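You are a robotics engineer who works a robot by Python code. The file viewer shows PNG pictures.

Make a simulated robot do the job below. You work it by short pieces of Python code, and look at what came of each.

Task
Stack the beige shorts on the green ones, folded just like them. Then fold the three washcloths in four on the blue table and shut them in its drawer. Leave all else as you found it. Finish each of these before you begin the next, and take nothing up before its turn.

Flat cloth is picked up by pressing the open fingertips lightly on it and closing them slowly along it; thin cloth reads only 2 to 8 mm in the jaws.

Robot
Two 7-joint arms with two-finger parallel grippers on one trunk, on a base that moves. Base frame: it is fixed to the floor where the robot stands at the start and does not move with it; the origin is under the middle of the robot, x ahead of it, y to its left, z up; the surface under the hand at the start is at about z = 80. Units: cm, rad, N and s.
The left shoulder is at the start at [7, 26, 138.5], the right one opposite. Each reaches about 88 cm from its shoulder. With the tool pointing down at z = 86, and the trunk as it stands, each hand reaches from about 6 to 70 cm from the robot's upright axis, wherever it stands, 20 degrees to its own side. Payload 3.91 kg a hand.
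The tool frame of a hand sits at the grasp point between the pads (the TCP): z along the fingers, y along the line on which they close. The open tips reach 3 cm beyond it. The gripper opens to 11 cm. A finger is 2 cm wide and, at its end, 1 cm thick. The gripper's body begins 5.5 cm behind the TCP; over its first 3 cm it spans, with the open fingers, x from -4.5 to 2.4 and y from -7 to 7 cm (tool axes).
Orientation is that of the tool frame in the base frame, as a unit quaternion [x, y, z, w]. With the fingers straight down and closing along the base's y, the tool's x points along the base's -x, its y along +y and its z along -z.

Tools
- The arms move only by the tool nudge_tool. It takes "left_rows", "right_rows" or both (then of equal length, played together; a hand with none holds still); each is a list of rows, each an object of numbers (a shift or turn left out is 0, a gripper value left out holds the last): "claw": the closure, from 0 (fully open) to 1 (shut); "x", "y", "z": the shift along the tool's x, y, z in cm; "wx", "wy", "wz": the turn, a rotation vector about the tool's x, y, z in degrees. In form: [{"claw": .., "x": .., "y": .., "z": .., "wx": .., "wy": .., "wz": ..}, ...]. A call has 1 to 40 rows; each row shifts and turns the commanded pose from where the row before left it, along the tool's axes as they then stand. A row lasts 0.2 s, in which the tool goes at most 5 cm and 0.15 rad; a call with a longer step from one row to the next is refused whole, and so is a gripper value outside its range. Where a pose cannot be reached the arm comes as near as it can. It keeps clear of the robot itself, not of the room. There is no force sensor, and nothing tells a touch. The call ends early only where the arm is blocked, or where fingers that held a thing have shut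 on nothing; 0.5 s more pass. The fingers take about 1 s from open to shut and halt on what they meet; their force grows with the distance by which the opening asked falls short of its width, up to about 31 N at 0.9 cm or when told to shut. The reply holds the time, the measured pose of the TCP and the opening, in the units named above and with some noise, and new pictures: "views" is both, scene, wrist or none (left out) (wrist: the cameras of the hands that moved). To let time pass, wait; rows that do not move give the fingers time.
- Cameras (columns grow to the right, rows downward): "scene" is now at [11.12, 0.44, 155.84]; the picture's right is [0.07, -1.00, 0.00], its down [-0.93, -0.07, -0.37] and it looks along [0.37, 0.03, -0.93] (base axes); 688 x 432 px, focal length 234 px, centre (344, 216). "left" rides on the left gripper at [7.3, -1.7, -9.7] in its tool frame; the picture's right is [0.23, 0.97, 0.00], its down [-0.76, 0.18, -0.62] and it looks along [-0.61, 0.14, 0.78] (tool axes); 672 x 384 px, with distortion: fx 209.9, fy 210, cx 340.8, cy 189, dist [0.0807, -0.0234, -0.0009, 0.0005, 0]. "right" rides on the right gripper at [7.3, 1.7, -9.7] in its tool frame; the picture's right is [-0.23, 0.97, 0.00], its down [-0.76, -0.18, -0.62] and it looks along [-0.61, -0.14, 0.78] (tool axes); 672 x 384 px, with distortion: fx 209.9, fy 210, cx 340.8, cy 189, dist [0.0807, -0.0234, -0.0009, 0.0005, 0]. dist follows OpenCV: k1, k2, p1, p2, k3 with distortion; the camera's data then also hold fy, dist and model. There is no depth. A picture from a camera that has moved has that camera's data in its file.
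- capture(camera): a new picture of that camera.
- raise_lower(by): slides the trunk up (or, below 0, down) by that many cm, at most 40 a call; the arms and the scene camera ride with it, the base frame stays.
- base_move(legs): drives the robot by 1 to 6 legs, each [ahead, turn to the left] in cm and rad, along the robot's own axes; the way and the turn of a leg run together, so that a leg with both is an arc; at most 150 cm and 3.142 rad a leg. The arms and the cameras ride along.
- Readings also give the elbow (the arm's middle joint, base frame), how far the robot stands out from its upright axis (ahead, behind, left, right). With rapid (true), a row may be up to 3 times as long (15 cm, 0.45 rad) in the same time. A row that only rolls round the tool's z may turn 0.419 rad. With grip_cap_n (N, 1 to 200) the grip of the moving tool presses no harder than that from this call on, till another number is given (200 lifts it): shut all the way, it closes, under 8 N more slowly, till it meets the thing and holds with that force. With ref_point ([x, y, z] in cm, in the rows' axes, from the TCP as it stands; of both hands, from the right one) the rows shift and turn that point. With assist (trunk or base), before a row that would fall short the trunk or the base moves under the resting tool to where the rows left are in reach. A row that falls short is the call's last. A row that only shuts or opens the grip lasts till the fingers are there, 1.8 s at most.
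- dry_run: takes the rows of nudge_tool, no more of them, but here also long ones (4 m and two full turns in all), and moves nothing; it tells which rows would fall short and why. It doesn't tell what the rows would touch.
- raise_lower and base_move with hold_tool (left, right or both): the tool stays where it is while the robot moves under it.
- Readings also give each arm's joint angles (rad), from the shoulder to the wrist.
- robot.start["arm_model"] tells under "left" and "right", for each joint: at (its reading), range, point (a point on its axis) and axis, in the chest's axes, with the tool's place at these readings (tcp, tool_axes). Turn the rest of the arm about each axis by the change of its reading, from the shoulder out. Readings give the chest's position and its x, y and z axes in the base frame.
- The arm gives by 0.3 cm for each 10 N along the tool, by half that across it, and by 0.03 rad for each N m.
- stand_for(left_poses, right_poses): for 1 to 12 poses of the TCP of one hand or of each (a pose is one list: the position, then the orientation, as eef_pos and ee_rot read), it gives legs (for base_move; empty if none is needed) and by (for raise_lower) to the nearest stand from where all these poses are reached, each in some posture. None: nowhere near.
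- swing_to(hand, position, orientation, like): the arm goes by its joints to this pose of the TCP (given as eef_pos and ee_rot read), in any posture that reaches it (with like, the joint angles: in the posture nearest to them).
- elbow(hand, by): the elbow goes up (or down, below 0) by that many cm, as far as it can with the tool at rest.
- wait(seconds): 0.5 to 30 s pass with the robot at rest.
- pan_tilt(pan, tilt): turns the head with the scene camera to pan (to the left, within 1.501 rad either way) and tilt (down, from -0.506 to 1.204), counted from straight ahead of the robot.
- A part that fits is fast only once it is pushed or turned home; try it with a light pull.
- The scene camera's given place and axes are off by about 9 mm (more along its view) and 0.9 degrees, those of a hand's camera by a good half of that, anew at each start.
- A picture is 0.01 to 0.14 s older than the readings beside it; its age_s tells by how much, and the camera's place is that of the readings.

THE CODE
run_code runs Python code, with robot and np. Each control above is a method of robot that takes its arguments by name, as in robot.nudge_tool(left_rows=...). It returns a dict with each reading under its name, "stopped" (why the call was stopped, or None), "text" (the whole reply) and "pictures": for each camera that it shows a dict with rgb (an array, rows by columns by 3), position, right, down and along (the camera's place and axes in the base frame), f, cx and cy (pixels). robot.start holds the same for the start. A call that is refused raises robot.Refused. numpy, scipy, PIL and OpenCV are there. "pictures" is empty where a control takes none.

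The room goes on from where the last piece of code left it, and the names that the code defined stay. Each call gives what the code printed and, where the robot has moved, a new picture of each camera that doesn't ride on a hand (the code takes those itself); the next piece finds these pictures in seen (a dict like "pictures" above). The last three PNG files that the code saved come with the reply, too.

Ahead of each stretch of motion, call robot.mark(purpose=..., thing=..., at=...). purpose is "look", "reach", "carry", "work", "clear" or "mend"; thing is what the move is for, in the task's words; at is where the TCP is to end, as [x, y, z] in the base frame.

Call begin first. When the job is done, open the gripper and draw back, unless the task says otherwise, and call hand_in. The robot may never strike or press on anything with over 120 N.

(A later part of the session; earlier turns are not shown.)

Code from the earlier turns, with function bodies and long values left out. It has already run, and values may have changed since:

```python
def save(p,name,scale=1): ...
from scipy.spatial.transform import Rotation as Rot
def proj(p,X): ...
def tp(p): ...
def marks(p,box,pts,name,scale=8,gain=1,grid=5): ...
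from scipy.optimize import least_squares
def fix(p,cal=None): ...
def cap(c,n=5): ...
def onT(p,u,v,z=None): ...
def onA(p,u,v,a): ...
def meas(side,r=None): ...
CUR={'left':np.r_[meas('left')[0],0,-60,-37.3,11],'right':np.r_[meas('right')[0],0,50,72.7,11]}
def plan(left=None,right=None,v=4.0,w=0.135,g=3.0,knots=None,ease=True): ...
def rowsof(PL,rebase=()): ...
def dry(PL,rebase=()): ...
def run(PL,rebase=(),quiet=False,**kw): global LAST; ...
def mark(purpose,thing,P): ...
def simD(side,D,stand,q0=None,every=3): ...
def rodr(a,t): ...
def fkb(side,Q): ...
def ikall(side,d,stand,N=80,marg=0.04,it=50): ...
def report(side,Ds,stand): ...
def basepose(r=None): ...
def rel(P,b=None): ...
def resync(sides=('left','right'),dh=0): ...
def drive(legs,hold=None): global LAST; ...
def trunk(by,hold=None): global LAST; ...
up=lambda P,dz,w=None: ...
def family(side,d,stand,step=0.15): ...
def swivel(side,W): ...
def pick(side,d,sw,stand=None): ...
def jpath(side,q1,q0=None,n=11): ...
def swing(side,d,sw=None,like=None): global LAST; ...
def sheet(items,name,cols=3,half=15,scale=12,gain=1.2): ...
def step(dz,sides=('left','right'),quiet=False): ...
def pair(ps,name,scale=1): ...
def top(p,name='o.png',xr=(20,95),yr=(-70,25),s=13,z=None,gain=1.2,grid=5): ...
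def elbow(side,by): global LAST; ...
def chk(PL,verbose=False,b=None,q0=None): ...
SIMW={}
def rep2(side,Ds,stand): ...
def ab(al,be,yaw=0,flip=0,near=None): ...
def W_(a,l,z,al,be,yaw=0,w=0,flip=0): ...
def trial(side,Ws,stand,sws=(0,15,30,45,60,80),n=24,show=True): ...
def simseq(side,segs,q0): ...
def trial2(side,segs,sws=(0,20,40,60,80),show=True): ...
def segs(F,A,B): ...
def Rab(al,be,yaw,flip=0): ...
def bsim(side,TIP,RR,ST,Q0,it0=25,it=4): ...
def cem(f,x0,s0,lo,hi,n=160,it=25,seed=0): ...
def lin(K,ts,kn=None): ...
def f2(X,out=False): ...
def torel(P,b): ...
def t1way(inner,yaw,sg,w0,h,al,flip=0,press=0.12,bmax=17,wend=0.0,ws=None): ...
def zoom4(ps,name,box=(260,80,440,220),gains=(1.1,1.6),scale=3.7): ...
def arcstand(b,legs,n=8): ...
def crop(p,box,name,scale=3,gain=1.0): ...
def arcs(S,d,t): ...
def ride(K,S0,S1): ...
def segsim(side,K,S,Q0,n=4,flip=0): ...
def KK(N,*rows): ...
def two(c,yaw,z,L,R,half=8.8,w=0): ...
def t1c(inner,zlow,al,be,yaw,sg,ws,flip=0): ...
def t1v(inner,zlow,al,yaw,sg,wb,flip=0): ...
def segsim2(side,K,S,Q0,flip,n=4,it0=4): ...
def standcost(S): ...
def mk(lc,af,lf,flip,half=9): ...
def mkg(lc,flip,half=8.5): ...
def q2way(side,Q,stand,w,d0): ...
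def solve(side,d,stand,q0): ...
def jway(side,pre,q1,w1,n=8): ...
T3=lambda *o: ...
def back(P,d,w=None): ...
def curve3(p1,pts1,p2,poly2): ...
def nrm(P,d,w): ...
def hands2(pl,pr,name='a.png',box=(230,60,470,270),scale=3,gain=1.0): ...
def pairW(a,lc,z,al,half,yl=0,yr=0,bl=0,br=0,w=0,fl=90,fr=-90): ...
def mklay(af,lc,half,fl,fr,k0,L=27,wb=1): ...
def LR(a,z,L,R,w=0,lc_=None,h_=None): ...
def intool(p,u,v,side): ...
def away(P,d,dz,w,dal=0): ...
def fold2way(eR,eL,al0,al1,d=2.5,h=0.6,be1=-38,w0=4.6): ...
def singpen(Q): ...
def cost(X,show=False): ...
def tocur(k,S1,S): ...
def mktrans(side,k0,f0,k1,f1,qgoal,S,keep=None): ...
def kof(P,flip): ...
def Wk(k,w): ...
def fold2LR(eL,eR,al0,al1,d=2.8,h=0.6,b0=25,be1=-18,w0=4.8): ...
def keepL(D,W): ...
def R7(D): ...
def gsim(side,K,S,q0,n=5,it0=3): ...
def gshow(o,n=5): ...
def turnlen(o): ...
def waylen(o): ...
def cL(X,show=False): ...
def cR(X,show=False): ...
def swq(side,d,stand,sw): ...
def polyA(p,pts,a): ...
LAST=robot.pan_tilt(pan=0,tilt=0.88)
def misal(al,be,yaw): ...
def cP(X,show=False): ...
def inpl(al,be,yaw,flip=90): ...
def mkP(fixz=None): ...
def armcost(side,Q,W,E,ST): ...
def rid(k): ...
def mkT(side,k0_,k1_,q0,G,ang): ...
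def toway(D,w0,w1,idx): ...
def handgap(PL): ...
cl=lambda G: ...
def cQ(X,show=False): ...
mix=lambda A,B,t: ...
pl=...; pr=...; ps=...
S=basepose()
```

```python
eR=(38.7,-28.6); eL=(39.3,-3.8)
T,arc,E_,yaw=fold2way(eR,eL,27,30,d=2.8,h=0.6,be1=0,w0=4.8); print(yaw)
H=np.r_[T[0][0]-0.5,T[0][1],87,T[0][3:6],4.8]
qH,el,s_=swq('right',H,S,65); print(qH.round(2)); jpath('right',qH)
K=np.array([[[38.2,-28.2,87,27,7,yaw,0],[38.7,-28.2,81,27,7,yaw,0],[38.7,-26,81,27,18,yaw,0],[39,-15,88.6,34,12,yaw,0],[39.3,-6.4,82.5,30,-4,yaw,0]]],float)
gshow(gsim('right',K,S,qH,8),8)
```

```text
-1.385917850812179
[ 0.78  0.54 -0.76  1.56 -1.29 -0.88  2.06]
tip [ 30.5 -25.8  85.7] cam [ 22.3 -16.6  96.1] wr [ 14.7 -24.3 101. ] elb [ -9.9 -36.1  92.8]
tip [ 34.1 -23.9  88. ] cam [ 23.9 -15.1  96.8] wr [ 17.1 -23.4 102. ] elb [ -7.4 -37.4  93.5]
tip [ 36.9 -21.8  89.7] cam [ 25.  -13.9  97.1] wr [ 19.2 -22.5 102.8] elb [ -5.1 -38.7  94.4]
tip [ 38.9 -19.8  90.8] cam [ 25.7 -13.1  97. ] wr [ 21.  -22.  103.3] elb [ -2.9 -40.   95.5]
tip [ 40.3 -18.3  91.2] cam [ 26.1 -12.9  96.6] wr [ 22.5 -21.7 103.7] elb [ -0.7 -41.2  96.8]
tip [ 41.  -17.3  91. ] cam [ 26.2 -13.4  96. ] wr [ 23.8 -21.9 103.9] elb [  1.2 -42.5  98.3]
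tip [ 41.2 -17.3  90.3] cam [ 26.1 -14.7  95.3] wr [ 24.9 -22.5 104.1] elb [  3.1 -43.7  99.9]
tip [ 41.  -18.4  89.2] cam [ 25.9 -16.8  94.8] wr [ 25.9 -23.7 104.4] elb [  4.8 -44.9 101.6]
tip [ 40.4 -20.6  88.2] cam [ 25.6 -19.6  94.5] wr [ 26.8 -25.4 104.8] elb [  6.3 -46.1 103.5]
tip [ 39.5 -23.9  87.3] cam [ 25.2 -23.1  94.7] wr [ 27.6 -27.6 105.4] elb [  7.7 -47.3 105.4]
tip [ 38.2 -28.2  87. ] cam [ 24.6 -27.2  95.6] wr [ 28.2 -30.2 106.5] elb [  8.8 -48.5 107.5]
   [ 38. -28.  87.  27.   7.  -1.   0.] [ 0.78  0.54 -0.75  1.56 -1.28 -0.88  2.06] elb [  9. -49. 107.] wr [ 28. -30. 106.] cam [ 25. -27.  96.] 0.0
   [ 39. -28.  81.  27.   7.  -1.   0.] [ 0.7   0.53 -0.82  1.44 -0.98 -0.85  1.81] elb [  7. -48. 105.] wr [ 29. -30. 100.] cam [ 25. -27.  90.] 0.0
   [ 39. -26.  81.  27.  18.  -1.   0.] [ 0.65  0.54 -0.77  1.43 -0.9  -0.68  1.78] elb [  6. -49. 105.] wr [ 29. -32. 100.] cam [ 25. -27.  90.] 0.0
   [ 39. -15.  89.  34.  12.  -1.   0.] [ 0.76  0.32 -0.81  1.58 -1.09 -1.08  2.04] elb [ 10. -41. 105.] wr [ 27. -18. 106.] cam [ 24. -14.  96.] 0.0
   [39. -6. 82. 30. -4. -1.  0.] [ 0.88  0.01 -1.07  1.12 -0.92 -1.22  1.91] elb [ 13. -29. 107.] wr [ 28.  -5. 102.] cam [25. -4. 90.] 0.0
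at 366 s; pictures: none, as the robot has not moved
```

```python
def Rbar(al,ph,flip=90): return Rab(np.array(float(al)),np.array(0.),np.array(0.),flip)@Rot.from_euler('y',ph,degrees=True).as_matrix()
def kR(R,flip,x0=(40,0,0)):
    f=lambda x: np.degrees(Rot.from_matrix(Rab(x[0],x[1],x[2],flip)@R.T).as_rotvec())
    return least_squares(f,x0).x
def Wbar(a,l,al,ph,w,depth=1.8,z=71.5,flip=90):
    R=Rbar(al,ph,flip); k=kR(R,flip,(al,0,0)); p=np.array([a,l,z])+depth*R[:,2]; return W_(*p,*k,w,flip)
print(Rbar(50,20)[:,2].round(2))
for ph in (-25,):
    family('left',Wbar(25,-6,50,ph,3),S); family('left',Wbar(0,-6,25,ph,3),S); family('left',Wbar(0,-6,40,-35,3),S)
```

```text
[ 0.72  0.34 -0.6 ]
left [ 26.  -7.  70.  54. -31.  70.]
  sw -29 [-0.08 -0.29 -0.11  1.35 -0.21 -0.46 -1.66] elb [-17.   9.  94.]
  sw -15 [-0.04 -0.15 -0.34  1.35 -0.1  -0.44 -1.44] elb [-16.  14.  92.]
  sw   0 [ 0.02 -0.01 -0.58  1.36  0.01 -0.43 -1.23] elb [-14.  18.  92.]
  sw  15 [ 0.12  0.1  -0.83  1.35  0.12 -0.44 -1.01] elb [-11.  22.  92.]
  sw  30 [ 0.24  0.19 -1.09  1.35  0.23 -0.47 -0.79] elb [-8. 25. 94.]
  sw  45 [ 0.38  0.24 -1.37  1.34  0.33 -0.52 -0.57] elb [-3. 27. 95.]
  sw  62 [ 0.56  0.26 -1.69  1.33  0.43 -0.59 -0.3 ] elb [ 2. 28. 98.]
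  sw  75 [ 0.68  0.24 -1.91  1.33  0.48 -0.64 -0.12] elb [  5.  27. 100.]
  sw  91 [ 0.83  0.18 -2.2   1.32  0.52 -0.73  0.14] elb [  9.  25. 103.]
  sw 103 [ 0.93  0.11 -2.39  1.32  0.53 -0.8   0.34] elb [ 11.  23. 105.]
left [  1.  -7.  70.  35. -48.  48.]
  sw -30 [-0.46  0.06 -0.66  1.85  0.09 -0.86 -1.23] elb [-32.  20.  95.]
  sw -15 [-0.33  0.19 -0.88  1.85  0.19 -0.88 -1.03] elb [-28.  25.  94.]
  sw  -0 [-0.16  0.3  -1.13  1.85  0.29 -0.9  -0.83] elb [-23.  29.  93.]
  sw  15 [ 0.03  0.37 -1.4   1.85  0.38 -0.93 -0.63] elb [-17.  31.  94.]
  sw  31 [ 0.23  0.39 -1.68  1.84  0.46 -0.97 -0.42] elb [-10.  32.  95.]
  sw  47 [ 0.45  0.36 -1.98  1.84  0.52 -1.01 -0.18] elb [-3. 31. 97.]
  sw  60 [ 0.6   0.29 -2.19  1.84  0.55 -1.05  0.02] elb [ 1. 29. 98.]
  sw  77 [ 0.78  0.17 -2.45  1.84  0.56 -1.11  0.32] elb [  7.  25. 101.]
  sw  83 [ 0.83  0.12 -2.53  1.84  0.54 -1.13  0.43] elb [  8.  24. 103.]
left [  1.  -7.  70.  51. -47.  56.]
  sw -30 [-0.48  0.15 -0.62  1.77 -0.08 -0.43 -1.21] elb [-33.  24.  95.]
  sw -15 [-0.34  0.29 -0.91  1.77  0.14 -0.44 -1.05] elb [-29.  29.  94.]
  sw  -0 [-0.18  0.38 -1.19  1.77  0.34 -0.46 -0.91] elb [-23.  32.  94.]
  sw  15 [ 0.02  0.43 -1.51  1.76  0.54 -0.5  -0.76] elb [-17.  33.  94.]
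  sw  30 [ 0.22  0.42 -1.82  1.74  0.73 -0.57 -0.62] elb [-11.  33.  95.]
  sw  45 [ 0.39  0.36 -2.12  1.72  0.91 -0.65 -0.48] elb [-6. 32. 96.]
  sw  60 [ 0.54  0.25 -2.41  1.7   1.08 -0.75 -0.34] elb [-1. 28. 97.]
at 366 s; pictures: none, as the robot has not moved
```

```python
for al0,al1,ph,aend in ((55,55,-30,2),(55,45,-30,1),(55,35,-25,1),(52,30,-20,-1),(52,20,-10,-2)):
    G0=Wbar(25,-6,al0,ph,3); G1=Wbar(aend,-6,al1,ph,3)
    PL=plan(left=[back(G0,7),G0,G1]); print(al0,al1,ph,aend); chk(PL); dry(PL); print('   wrist',SIMW['left'][-1,4:7].round(0).tolist())
```

```text
55 55 -30 2
left n 13 err 0.0 elbow l 27..33 zmin 93 end [-18.  30.  93.] wrist lmin -0 amax 15 camz 73.6 j2min 0.23 margin j5 0.62 qend [-0.    0.34 -1.59  1.6   0.85 -0.32 -0.98]
rows 13
every row is in reach
   wrist [[-18.0, 9.0, 83.0], [-12.0, 4.0, 82.0], [-8.0, 1.0, 79.0]]
55 45 -30 1
left n 13 err 0.0 elbow l 27..33 zmin 93 end [-18.  31.  93.] wrist lmin -0 amax 15 camz 73.7 j2min 0.23 margin j2 0.67 qend [ 0.01  0.37 -1.56  1.71  0.74 -0.51 -0.89]
rows 13
every row is in reach
   wrist [[-17.0, 10.0, 85.0], [-11.0, 4.0, 84.0], [-8.0, 1.0, 81.0]]
55 35 -25 1
left n 13 err 0.0 elbow l 27..32 zmin 93 end [-15.  31.  93.] wrist lmin -0 amax 15 camz 74.3 j2min 0.23 margin j2 0.66 qend [ 0.09  0.36 -1.6   1.78  0.72 -0.79 -0.8 ]
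rows 13
every row is in reach
   wrist [[-15.0, 8.0, 87.0], [-9.0, 3.0, 86.0], [-7.0, 0.0, 82.0]]
52 30 -20 -1
left n 14 err 0.0 elbow l 26..30 zmin 93 end [-15.  29.  93.] wrist lmin -0 amax 15 camz 75.3 j2min 0.22 margin j5 0.61 qend [ 0.1   0.31 -1.67  1.8   0.86 -0.96 -0.85]
rows 14
every row is in reach
   wrist [[-16.0, 6.0, 88.0], [-10.0, 1.0, 88.0], [-8.0, -1.0, 83.0]]
52 20 -10 -2
left n 14 err 0.0 elbow l 23..28 zmin 94 end [-9. 26. 94.] wrist lmin -2 amax 15 camz 76.6 j2min 0.15 margin j5 0.43 qend [ 0.28  0.23 -1.84  1.81  0.89 -1.35 -0.65]
rows 14
every row is in reach
   wrist [[-13.0, 4.0, 89.0], [-9.0, -2.0, 90.0], [-7.0, -3.0, 85.0]]
at 366 s; pictures: scene
```

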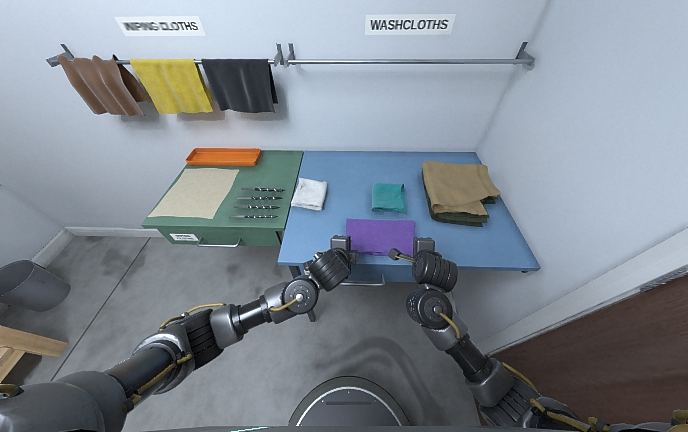

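```python
G0=Wbar(25,-6,55,-30,3.0); WT=up(back(G0,10),2); print(WT.round(1))
mid=(CUR['left']+WT)/2; mid[0]-=1.5; mid[2]+=2.5
PL=plan(left=[mid,WT]); ok=chk(PL); r=dry(PL)
mark('clear','purple washcloth',WT)
if ok and 'every row' in r['text']:
    run(PL,quiet=True)
    mark('reach','purple washcloth',T[0])
    try:
        qH,el,s_=swq('right',H,basepose(),63); swing('right',H,like=qH)
        pr=cap('right'); save(pr,'a.png',1.5); top(pr,'o.png',xr=(26,54),yr=(-38,-2),s=24,z=80.5,gain=1.3)
    except robot.Refused as e: print('refused',e)
```

```text
[ 19.2  -1.9  77.6  60.2 -35.2  70.7   3. ]
left n 6 err 0.0 elbow l 27..36 zmin 97 end [-6. 36. 97.] wrist lmin -0 amax 15 camz 80.6 j2min 0.23 margin j4 0.59 qend [ 0.34  0.5  -1.51  1.78  0.55 -0.56 -0.7 ]
rows 6
every row is in reach
left tip [19.15 -1.98 77.54] err [-0.03 -0.08 -0.03] rot [-0.3 -0.1 -0.2] w 3.12 elb [-7. 36. 97.] q [ 0.33  0.5  -1.49  1.78  0.54 -0.55 -0.71]
right tip [ 38.22 -28.22  87.06] err [ 0.01 -0.04  0.06] rot [0.  0.1 0.3] w 3.24 elb [  9. -48. 107.] q [ 0.76  0.52 -0.7   1.55 -1.31 -0.9   2.03]
base [-24.3  -5.8] 1.1 chest z 129.78 t 370.5 stopped None
at 371 s; pictures: scene, a.png, o.png
```

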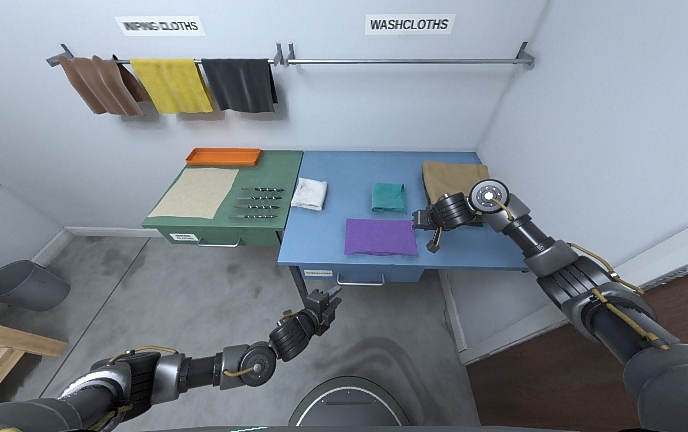

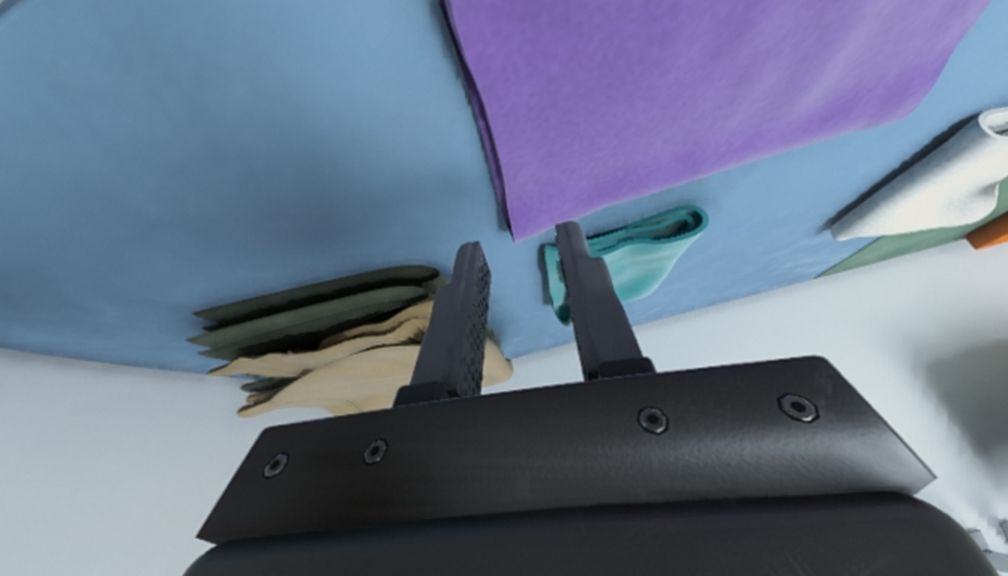

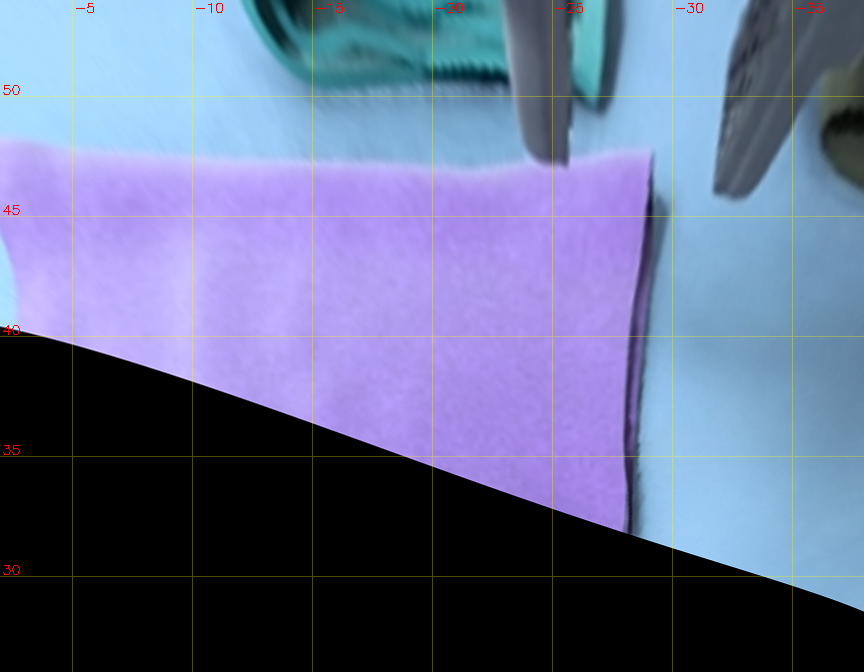

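```python
yaw=-1.4
T=t1way(np.array([38.85,-25.65]),yaw,1,4.8,0.6,27,press=0.08,bmax=22)
PL=plan(left=None,right=[up(T[0],3),up(T[0],0.8),T[0]],v=2.0); ok=chk(PL); r=dry(PL)
if ok and 'every row' in r['text']:
    run(PL)
    PL=plan(right=T[1:],g=0.5,v=1,ease=False)
    if chk(PL): run(PL)
    pr=cap('right'); save(pr,'a.png',1.5)
```

```text
right n 5 err 0.0 elbow l -48..-48 zmin 105 end [  7. -48. 105.] wrist lmin -36 amax 29 camz 89.2 j2min 0.51 margin j5 0.20 qend [ 0.68  0.51 -0.78  1.42 -0.97 -0.88  1.76]
rows 5
every row is in reach
left tip [19.12 -1.95 77.54] err [-0.06 -0.05 -0.03] rot [-0.3 -0.1 -0.2] w 3.12 elb [-7. 36. 97.] q [ 0.33  0.5  -1.49  1.78  0.54 -0.55 -0.71]
right tip [ 38.85 -28.03  80.81] err [0.05 0.   0.22] rot [-0.2 -0.4  0.2] w 4.84 elb [  7. -48. 105.] q [ 0.68  0.51 -0.78  1.43 -0.97 -0.88  1.75]
base [-24.3  -5.8] 1.1 chest z 129.78 t 372.0 stopped None
right n 10 err 0.0 elbow l -49..-47 zmin 104 end [  5. -48. 104.] wrist lmin -40 amax 29 camz 89.1 j2min 0.50 margin j5 0.50 qend [ 0.61  0.53 -0.69  1.4  -0.9  -0.62  1.73]
left tip [19.11 -1.97 77.56] err [-0.07 -0.07 -0.01] rot [-0.3 -0.1 -0.2] w 3.12 elb [-7. 36. 97.] q [ 0.33  0.5  -1.49  1.78  0.54 -0.55 -0.71]
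right tip [ 38.8  -26.05  80.89] err [-0.04 -0.12  0.13] rot [-0.   0.1 -0.2] w 0.66 elb [  5. -49. 104.] q [ 0.61  0.53 -0.68  1.41 -0.9  -0.63  1.73]
base [-24.3  -5.8] 1.1 chest z 129.77 t 374.5 stopped None
at 375 s; pictures: scene, a.png
```

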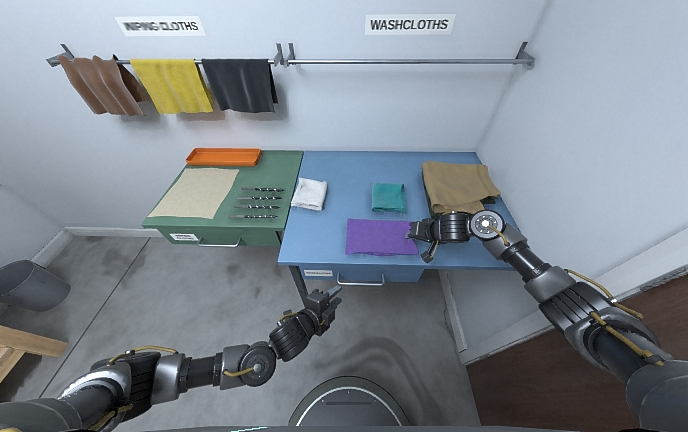

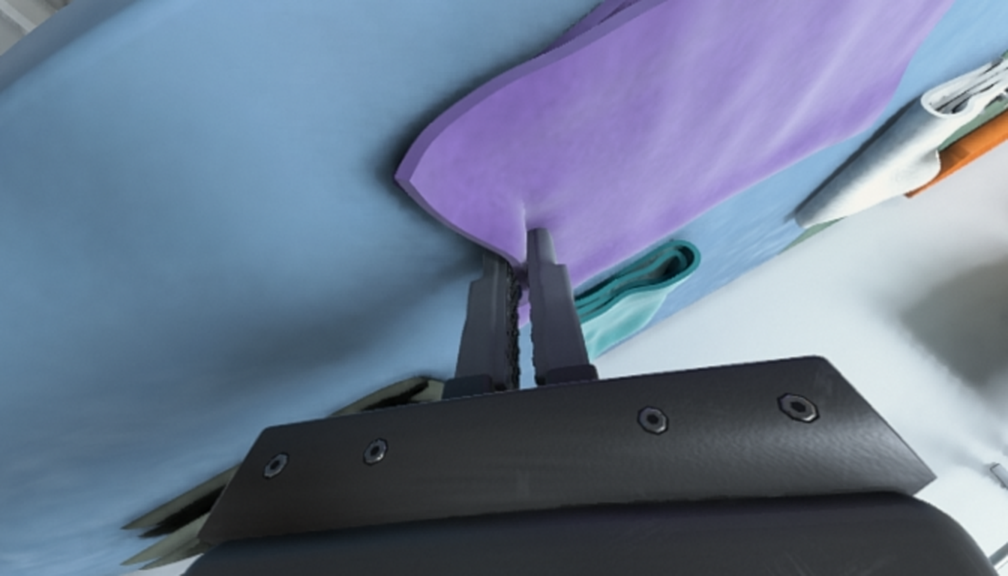

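```python
ax=lambda l: 38.85+(l+26)*0.022
way=[W_(ax(l),l,z,al,be,yaw) for l,z,al,be in ((-24.8,84,29,19),(-20.8,87.7,32,14),(-15.3,88.6,34,8),(-10.4,86.4,33,1),(-7.4,84,31,-5),(-6.1,82.5,30,-8))]
mark('work','purple washcloth',way[-1])
PL=plan(right=way,v=3.0); ok=chk(PL); r=dry(PL); print(handgap(PL))
if ok and 'every row' in r['text']:
    run(PL); pr=cap('right'); save(pr,'a.png',1.5); ps=cap('scene'); top(ps,'o.png',xr=(22,70),yr=(-40,10),s=18,z=81)
```

```text
right n 10 err 0.0 elbow l -49..-27 zmin 104 end [ 13. -27. 107.] wrist lmin -39 amax 29 camz 89.2 j2min -0.03 margin j5 0.31 qend [ 0.9  -0.03 -1.09  1.05 -0.94 -1.27  1.91]
  !! right arm may change posture
rows 10
every row is in reach
12.133674241635548
at 375 s; pictures: scene
```

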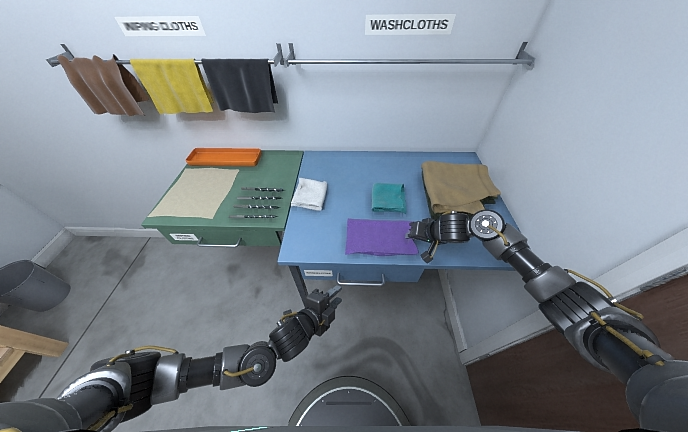

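```python
run(PL); pr=cap('right'); save(pr,'a.png',1.5); ps=cap('scene'); top(ps,'o.png',xr=(22,70),yr=(-40,10),s=18,z=81)
```

```text
left tip [19.14 -1.95 77.54] err [-0.04 -0.05 -0.03] rot [-0.3 -0.1 -0.2] w 3.12 elb [-7. 36. 97.] q [ 0.33  0.5  -1.49  1.78  0.54 -0.55 -0.71]
right tip [39.34 -6.17 82.57] err [ 0.06 -0.07  0.07] rot [-0.1  0.1  0.1] w 0.62 elb [ 14. -27. 107.] q [ 0.9  -0.03 -1.08  1.06 -0.94 -1.27  1.91]
base [-24.3  -5.8] 1.1 chest z 129.73 t 376.9 stopped None
at 377 s; pictures: scene, a.png, o.png
```

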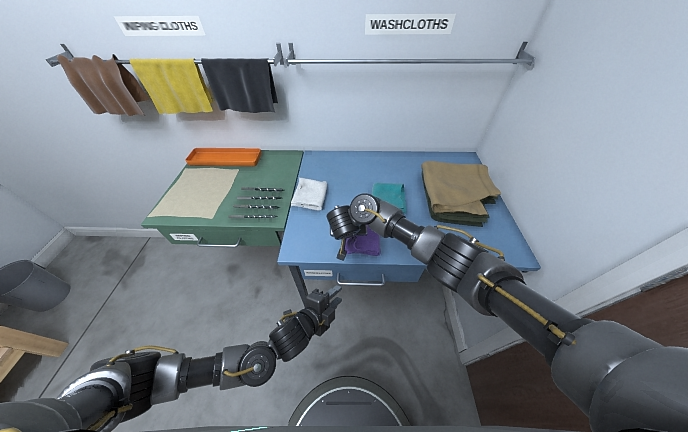

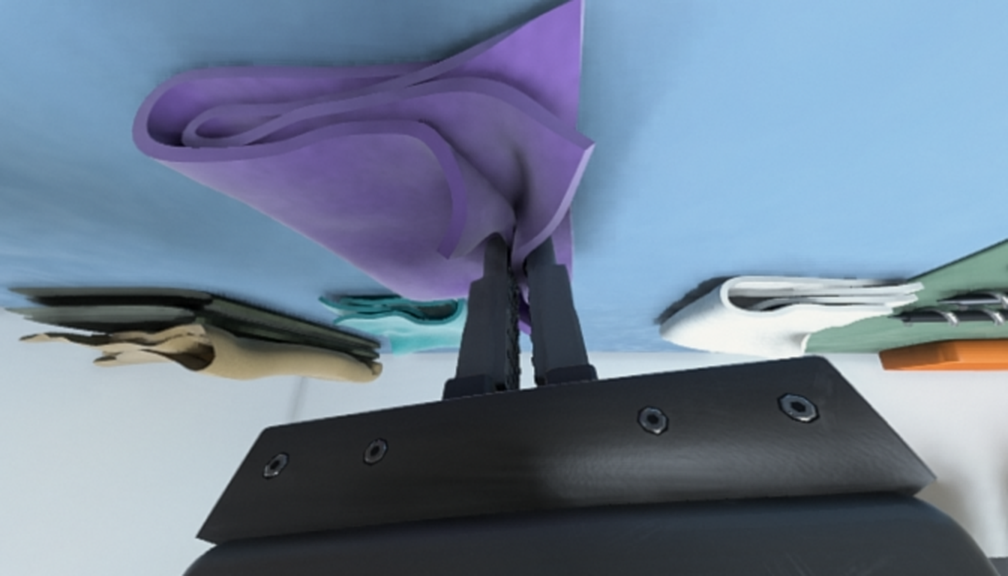

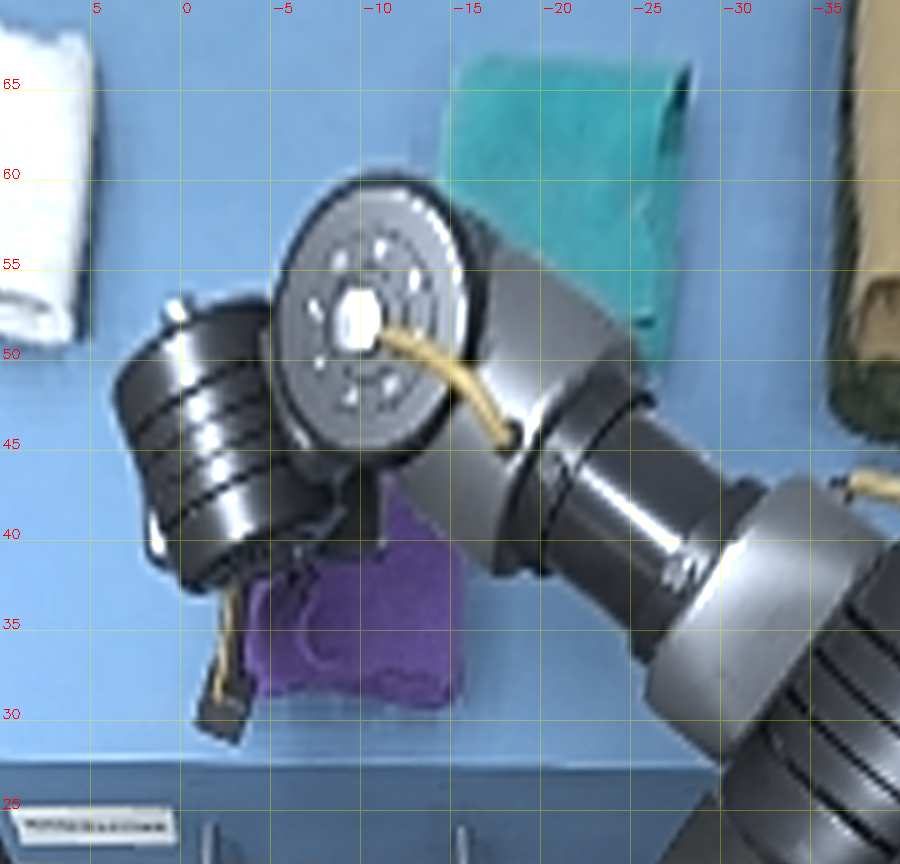

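```python
way=[W_(39.3,-5.0,82.6,30,-4,yaw,2.6),W_(39.1,-3.7,83.4,30,2,yaw,4),W_(38.6,-5,87,30,6,yaw,4.5),W_(38.4,-13,89,26,8,yaw,5)]
mark('clear','purple washcloth',way[-1])
PL=plan(right=way,v=2.5,g=1.5); ok=chk(PL); r=dry(PL)
if ok and 'every row' in r['text'] or 'every row' in r['text']:
    run(PL); pr=cap('right'); save(pr,'a.png',1.5); top(pr,'o.png',xr=(26,54),yr=(-28,8),s=24,z=81.2,gain=1.3)
```

```text
right n 9 err 0.0 elbow l -37..-27 zmin 105 end [ 14. -37. 109.] wrist lmin -21 amax 31 camz 89.9 j2min -0.03 margin j5 0.06 qend [ 0.92  0.22 -0.89  1.42 -1.41 -1.    2.32]
  !! right arm may change posture
rows 9
every row is in reach
left tip [19.14 -1.95 77.53] err [-0.04 -0.05 -0.04] rot [-0.3 -0.1 -0.2] w 3.12 elb [-7. 36. 97.] q [ 0.33  0.5  -1.49  1.78  0.54 -0.55 -0.71]
right tip [ 38.47 -13.03  88.99] err [ 0.07 -0.03 -0.01] rot [-0.   0.1  0.1] w 5.0 elb [ 13. -36. 107.] q [ 0.86  0.18 -0.76  1.4  -1.45 -1.08  2.25]
base [-24.3  -5.8] 1.1 chest z 129.79 t 379.6 stopped None
at 380 s; pictures: scene, a.png, o.png
```

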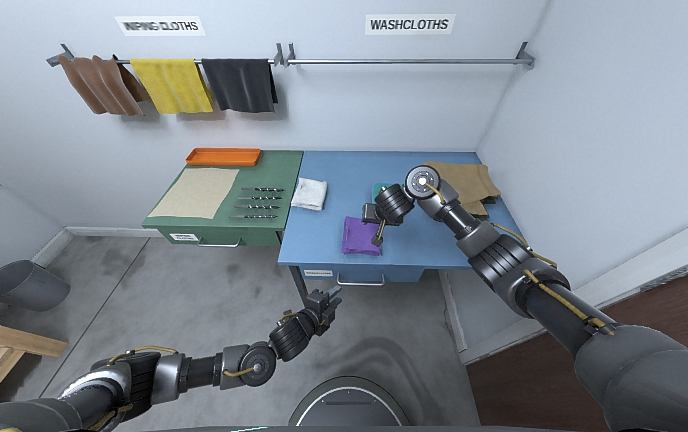

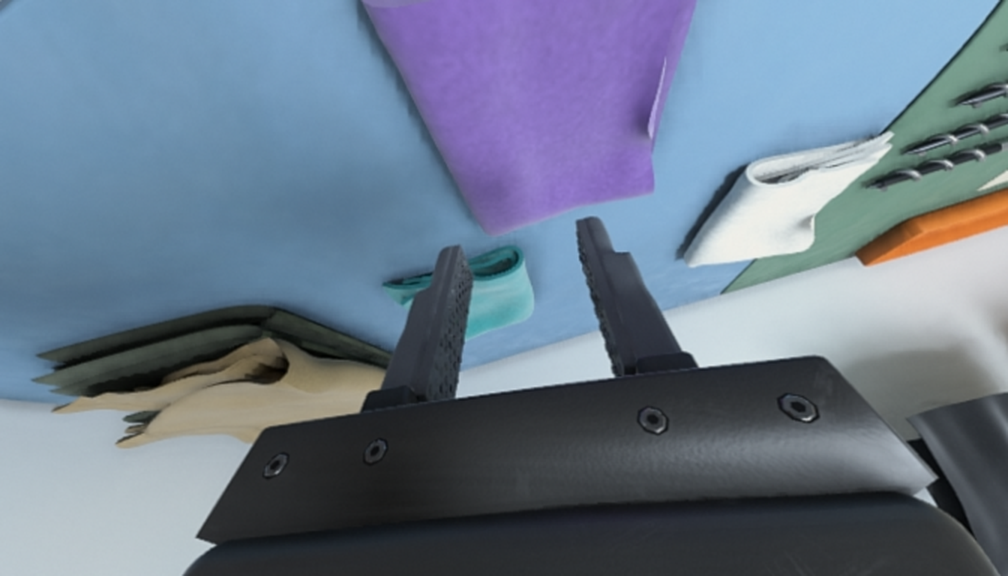

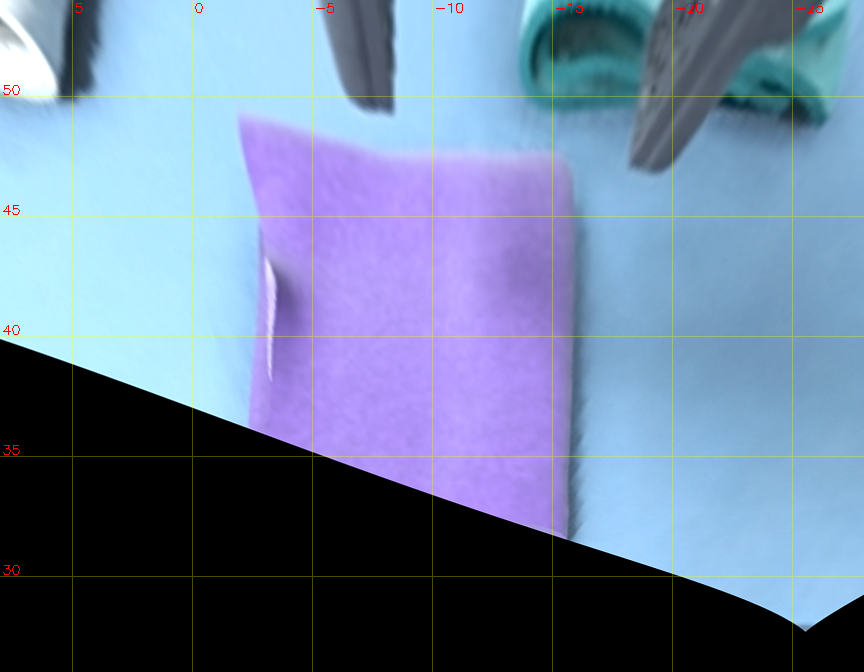

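```python
pl=cap('left'); ps=cap('scene'); top(ps,'o.png',xr=(22,80),yr=(-40,22),s=15,z=81.3)
bar=np.array([[25.0,l,71.5] for l in np.linspace(-3,-16,8)]+[[a,-17.2,71.5] for a in (26,27,28.7)]+[[a,-1.8,71.5] for a in (26,27,28.7)])
uv=proj(tp(fix(pl)),bar); marks(pl,(150,0,520,260),[tuple(x) for x in uv],'a.png',scale=3.2,grid=10,gain=1.2)
uv=proj(tp(fix(ps)),bar); marks(ps,(290,250,440,310),[tuple(x) for x in uv],'b.png',scale=9,grid=5,gain=1.4)
```

```text
at 380 s; pictures: o.png, a.png, b.png
```

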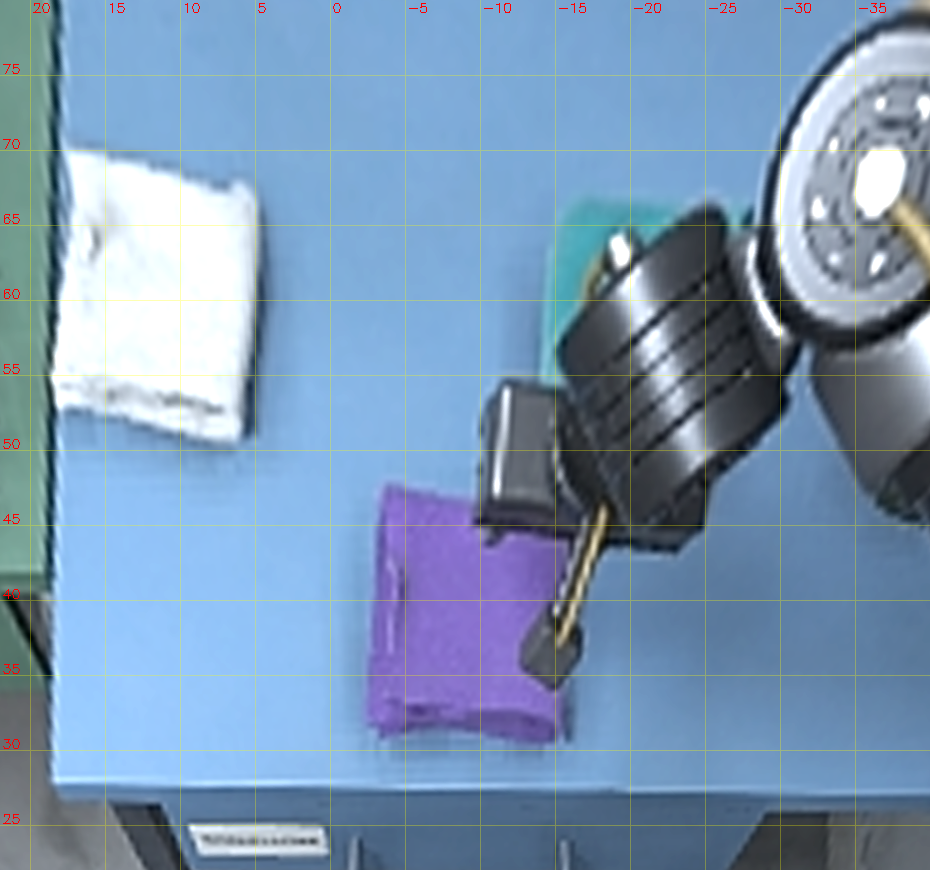

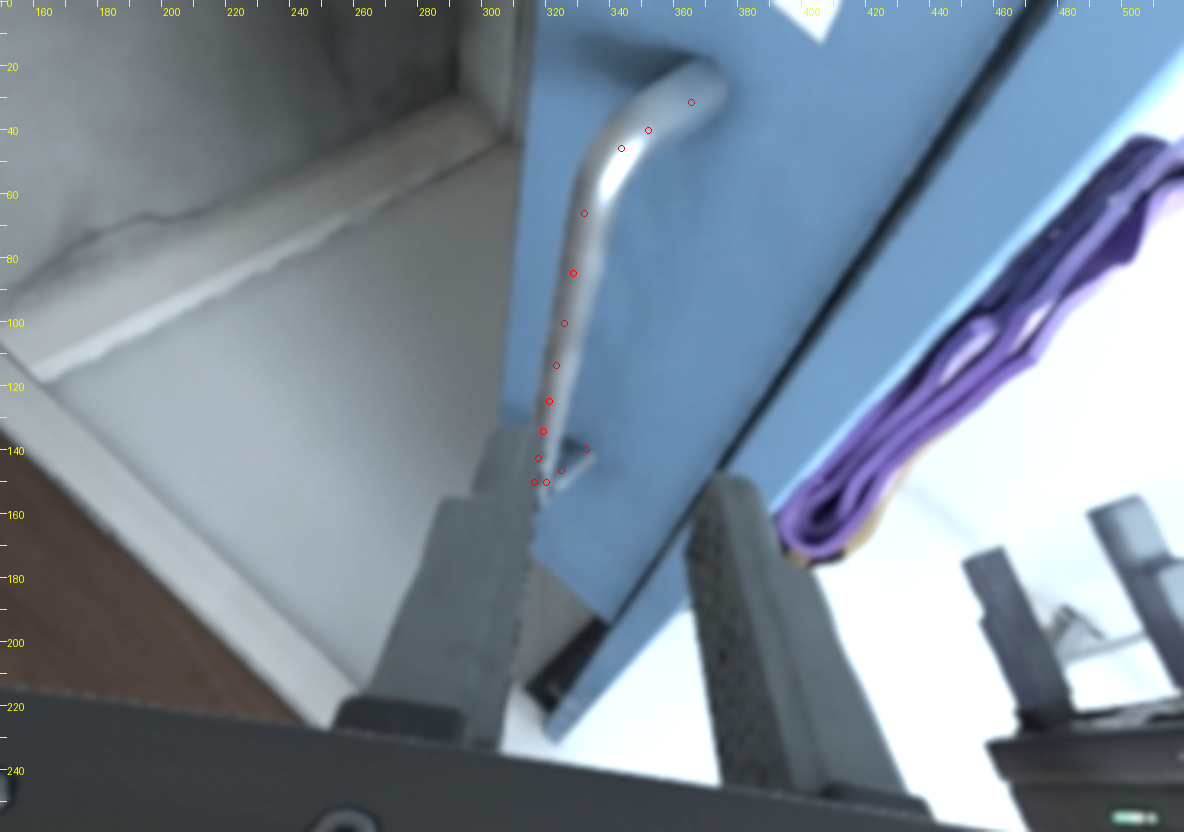

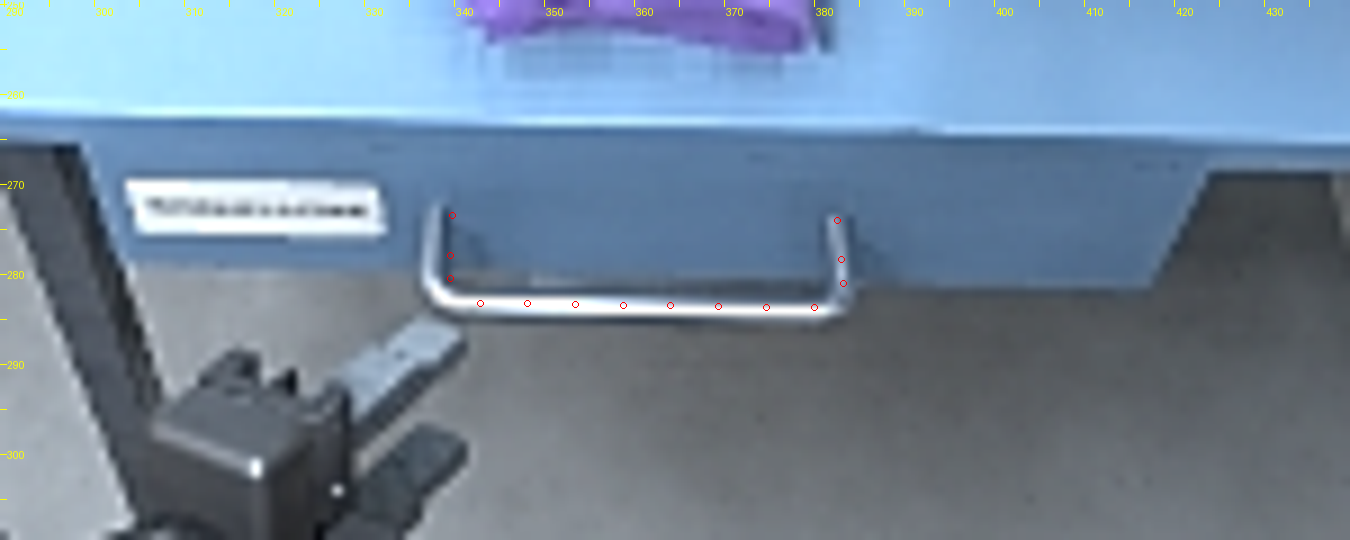

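```python
G0=Wbar(25,-7,55,-30,3.0,depth=1.7,z=71.65)
mark('reach','drawer',G0)
PL=plan(left=[back(G0,4.5),G0],v=3); ok=chk(PL); r=dry(PL)
if ok and 'every row' in r['text']:
    run(PL); pl=cap('left'); marks(pl,(200,30,480,240),[],'a.png',scale=4,grid=10,gain=1.2)
```

```text
left n 5 err 0.0 elbow l 27..36 zmin 96 end [-3. 27. 96.] wrist lmin 3 amax 11 camz 73.8 j2min 0.25 margin j2 0.65 qend [ 0.41  0.25 -1.46  1.29  0.4  -0.37 -0.55]
rows 5
every row is in reach
left tip [26.18 -7.91 70.78] err [-0.02 -0.06 -0.02] rot [-0.3 -0.1 -0.2] w 3.12 elb [-3. 27. 96.] q [ 0.41  0.25 -1.46  1.28  0.4  -0.36 -0.54]
right tip [ 38.47 -13.01  88.99] err [ 0.07 -0.01 -0.01] rot [-0.   0.1  0.1] w 5.0 elb [ 13. -36. 107.] q [ 0.86  0.18 -0.76  1.4  -1.45 -1.08  2.24]
base [-24.3  -5.8] 1.1 chest z 129.79 t 381.3 stopped None
at 381 s; pictures: scene, a.png
```

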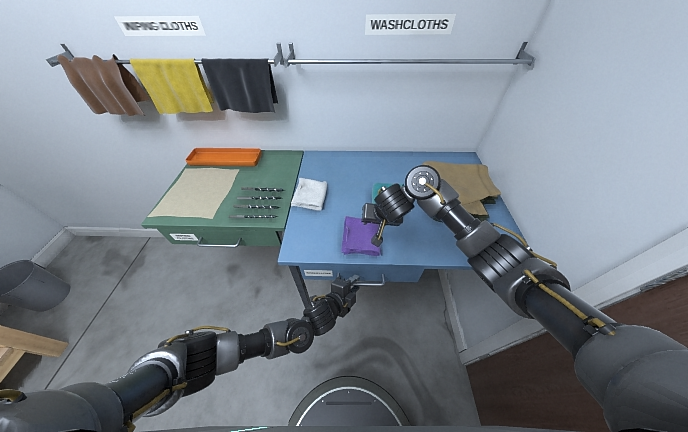

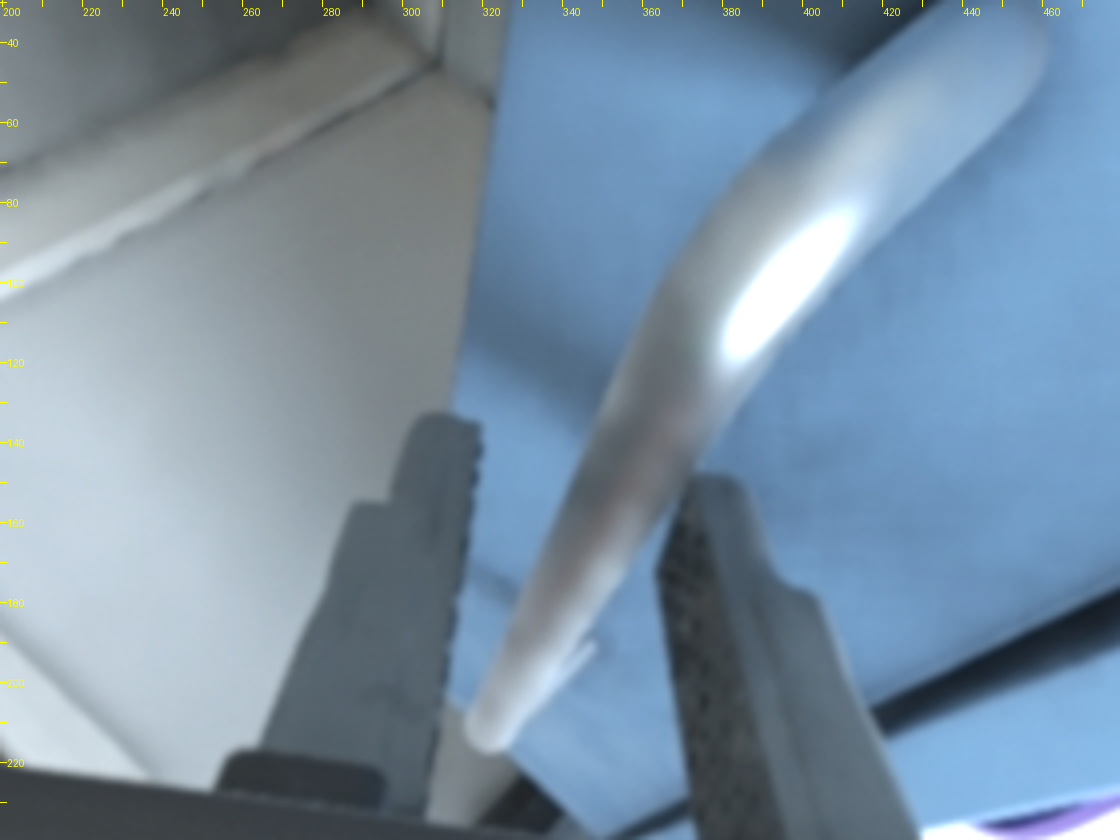

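```python
Gc=G0.copy(); Gc[6]=0
run(plan(left=[Gc],g=3,ease=False))
Gend=Gc+np.array([-24,0.15,0,0,0,0,0])
mark('work','drawer',Gend)
if 0.5<LAST['left_width']<1.6:
    P1=Gc+np.array([-3,0,0,0,0,0,0]); run(plan(left=[P1],v=1.2))
    e=meas('left')[0]-P1[:3]; print(e.round(2))
    if np.abs(e).max()<0.45 and not LAST['stopped'] and LAST['left_width']>0.5:
        PL=plan(left=[Gend],v=2.0); ok=chk(PL); r=dry(PL)
        if 'every row' in r['text']: run(PL)
ps=cap('scene'); marks(ps,(260,230,480,400),[],'a.png',scale=6,grid=10,gain=1.4); pl=cap('left'); save(pl,'b.png',1.4)
```

```text
left tip [26.25 -7.92 70.84] err [ 0.05 -0.07  0.04] rot [-0.3 -0.1 -0.2] w 1.18 elb [-3. 27. 96.] q [ 0.42  0.25 -1.46  1.29  0.4  -0.37 -0.54]
right tip [ 38.47 -13.03  88.98] err [ 0.07 -0.03 -0.02] rot [-0.   0.1  0.1] w 5.0 elb [ 13. -36. 107.] q [ 0.86  0.18 -0.76  1.4  -1.45 -1.08  2.24]
base [-24.3  -5.8] 1.1 chest z 129.79 t 382.2 stopped None
left tip [23.25 -7.88 70.83] err [ 0.05 -0.03  0.03] rot [ 0.  -0.1 -0.3] w 1.18 elb [-4. 28. 95.] q [ 0.37  0.27 -1.48  1.36  0.46 -0.39 -0.6 ]
right tip [ 38.48 -13.02  88.99] err [ 0.08 -0.02 -0.01] rot [-0.   0.1  0.1] w 5.0 elb [ 13. -36. 107.] q [ 0.86  0.18 -0.76  1.4  -1.45 -1.08  2.24]
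base [-24.3  -5.8] 1.1 chest z 129.79 t 383.4 stopped None
[ 0.05 -0.03  0.03]
left n 12 err 0.0 elbow l 28..30 zmin 93 end [-18.  29.  93.] wrist lmin 3 amax 8 camz 73.8 j2min 0.27 margin j5 0.55 qend [ 0.02  0.32 -1.67  1.6   0.92 -0.35 -0.97]
rows 12
every row is in reach
left tip [ 2.26 -7.59 70.85] err [0.05 0.11 0.05] rot [ 0.1 -0.4  0. ] w 1.18 elb [-18.  29.  93.] q [ 0.02  0.32 -1.67  1.59  0.92 -0.34 -0.98]
right tip [ 38.45 -13.01  89.  ] err [ 0.05 -0.01 -0.  ] rot [-0.   0.1  0.1] w 5.0 elb [ 13. -36. 107.] q [ 0.86  0.18 -0.76  1.4  -1.45 -1.08  2.25]
base [-24.3  -5.8] 1.1 chest z 129.82 t 386.1 stopped None
at 386 s; pictures: scene, a.png, b.png
```

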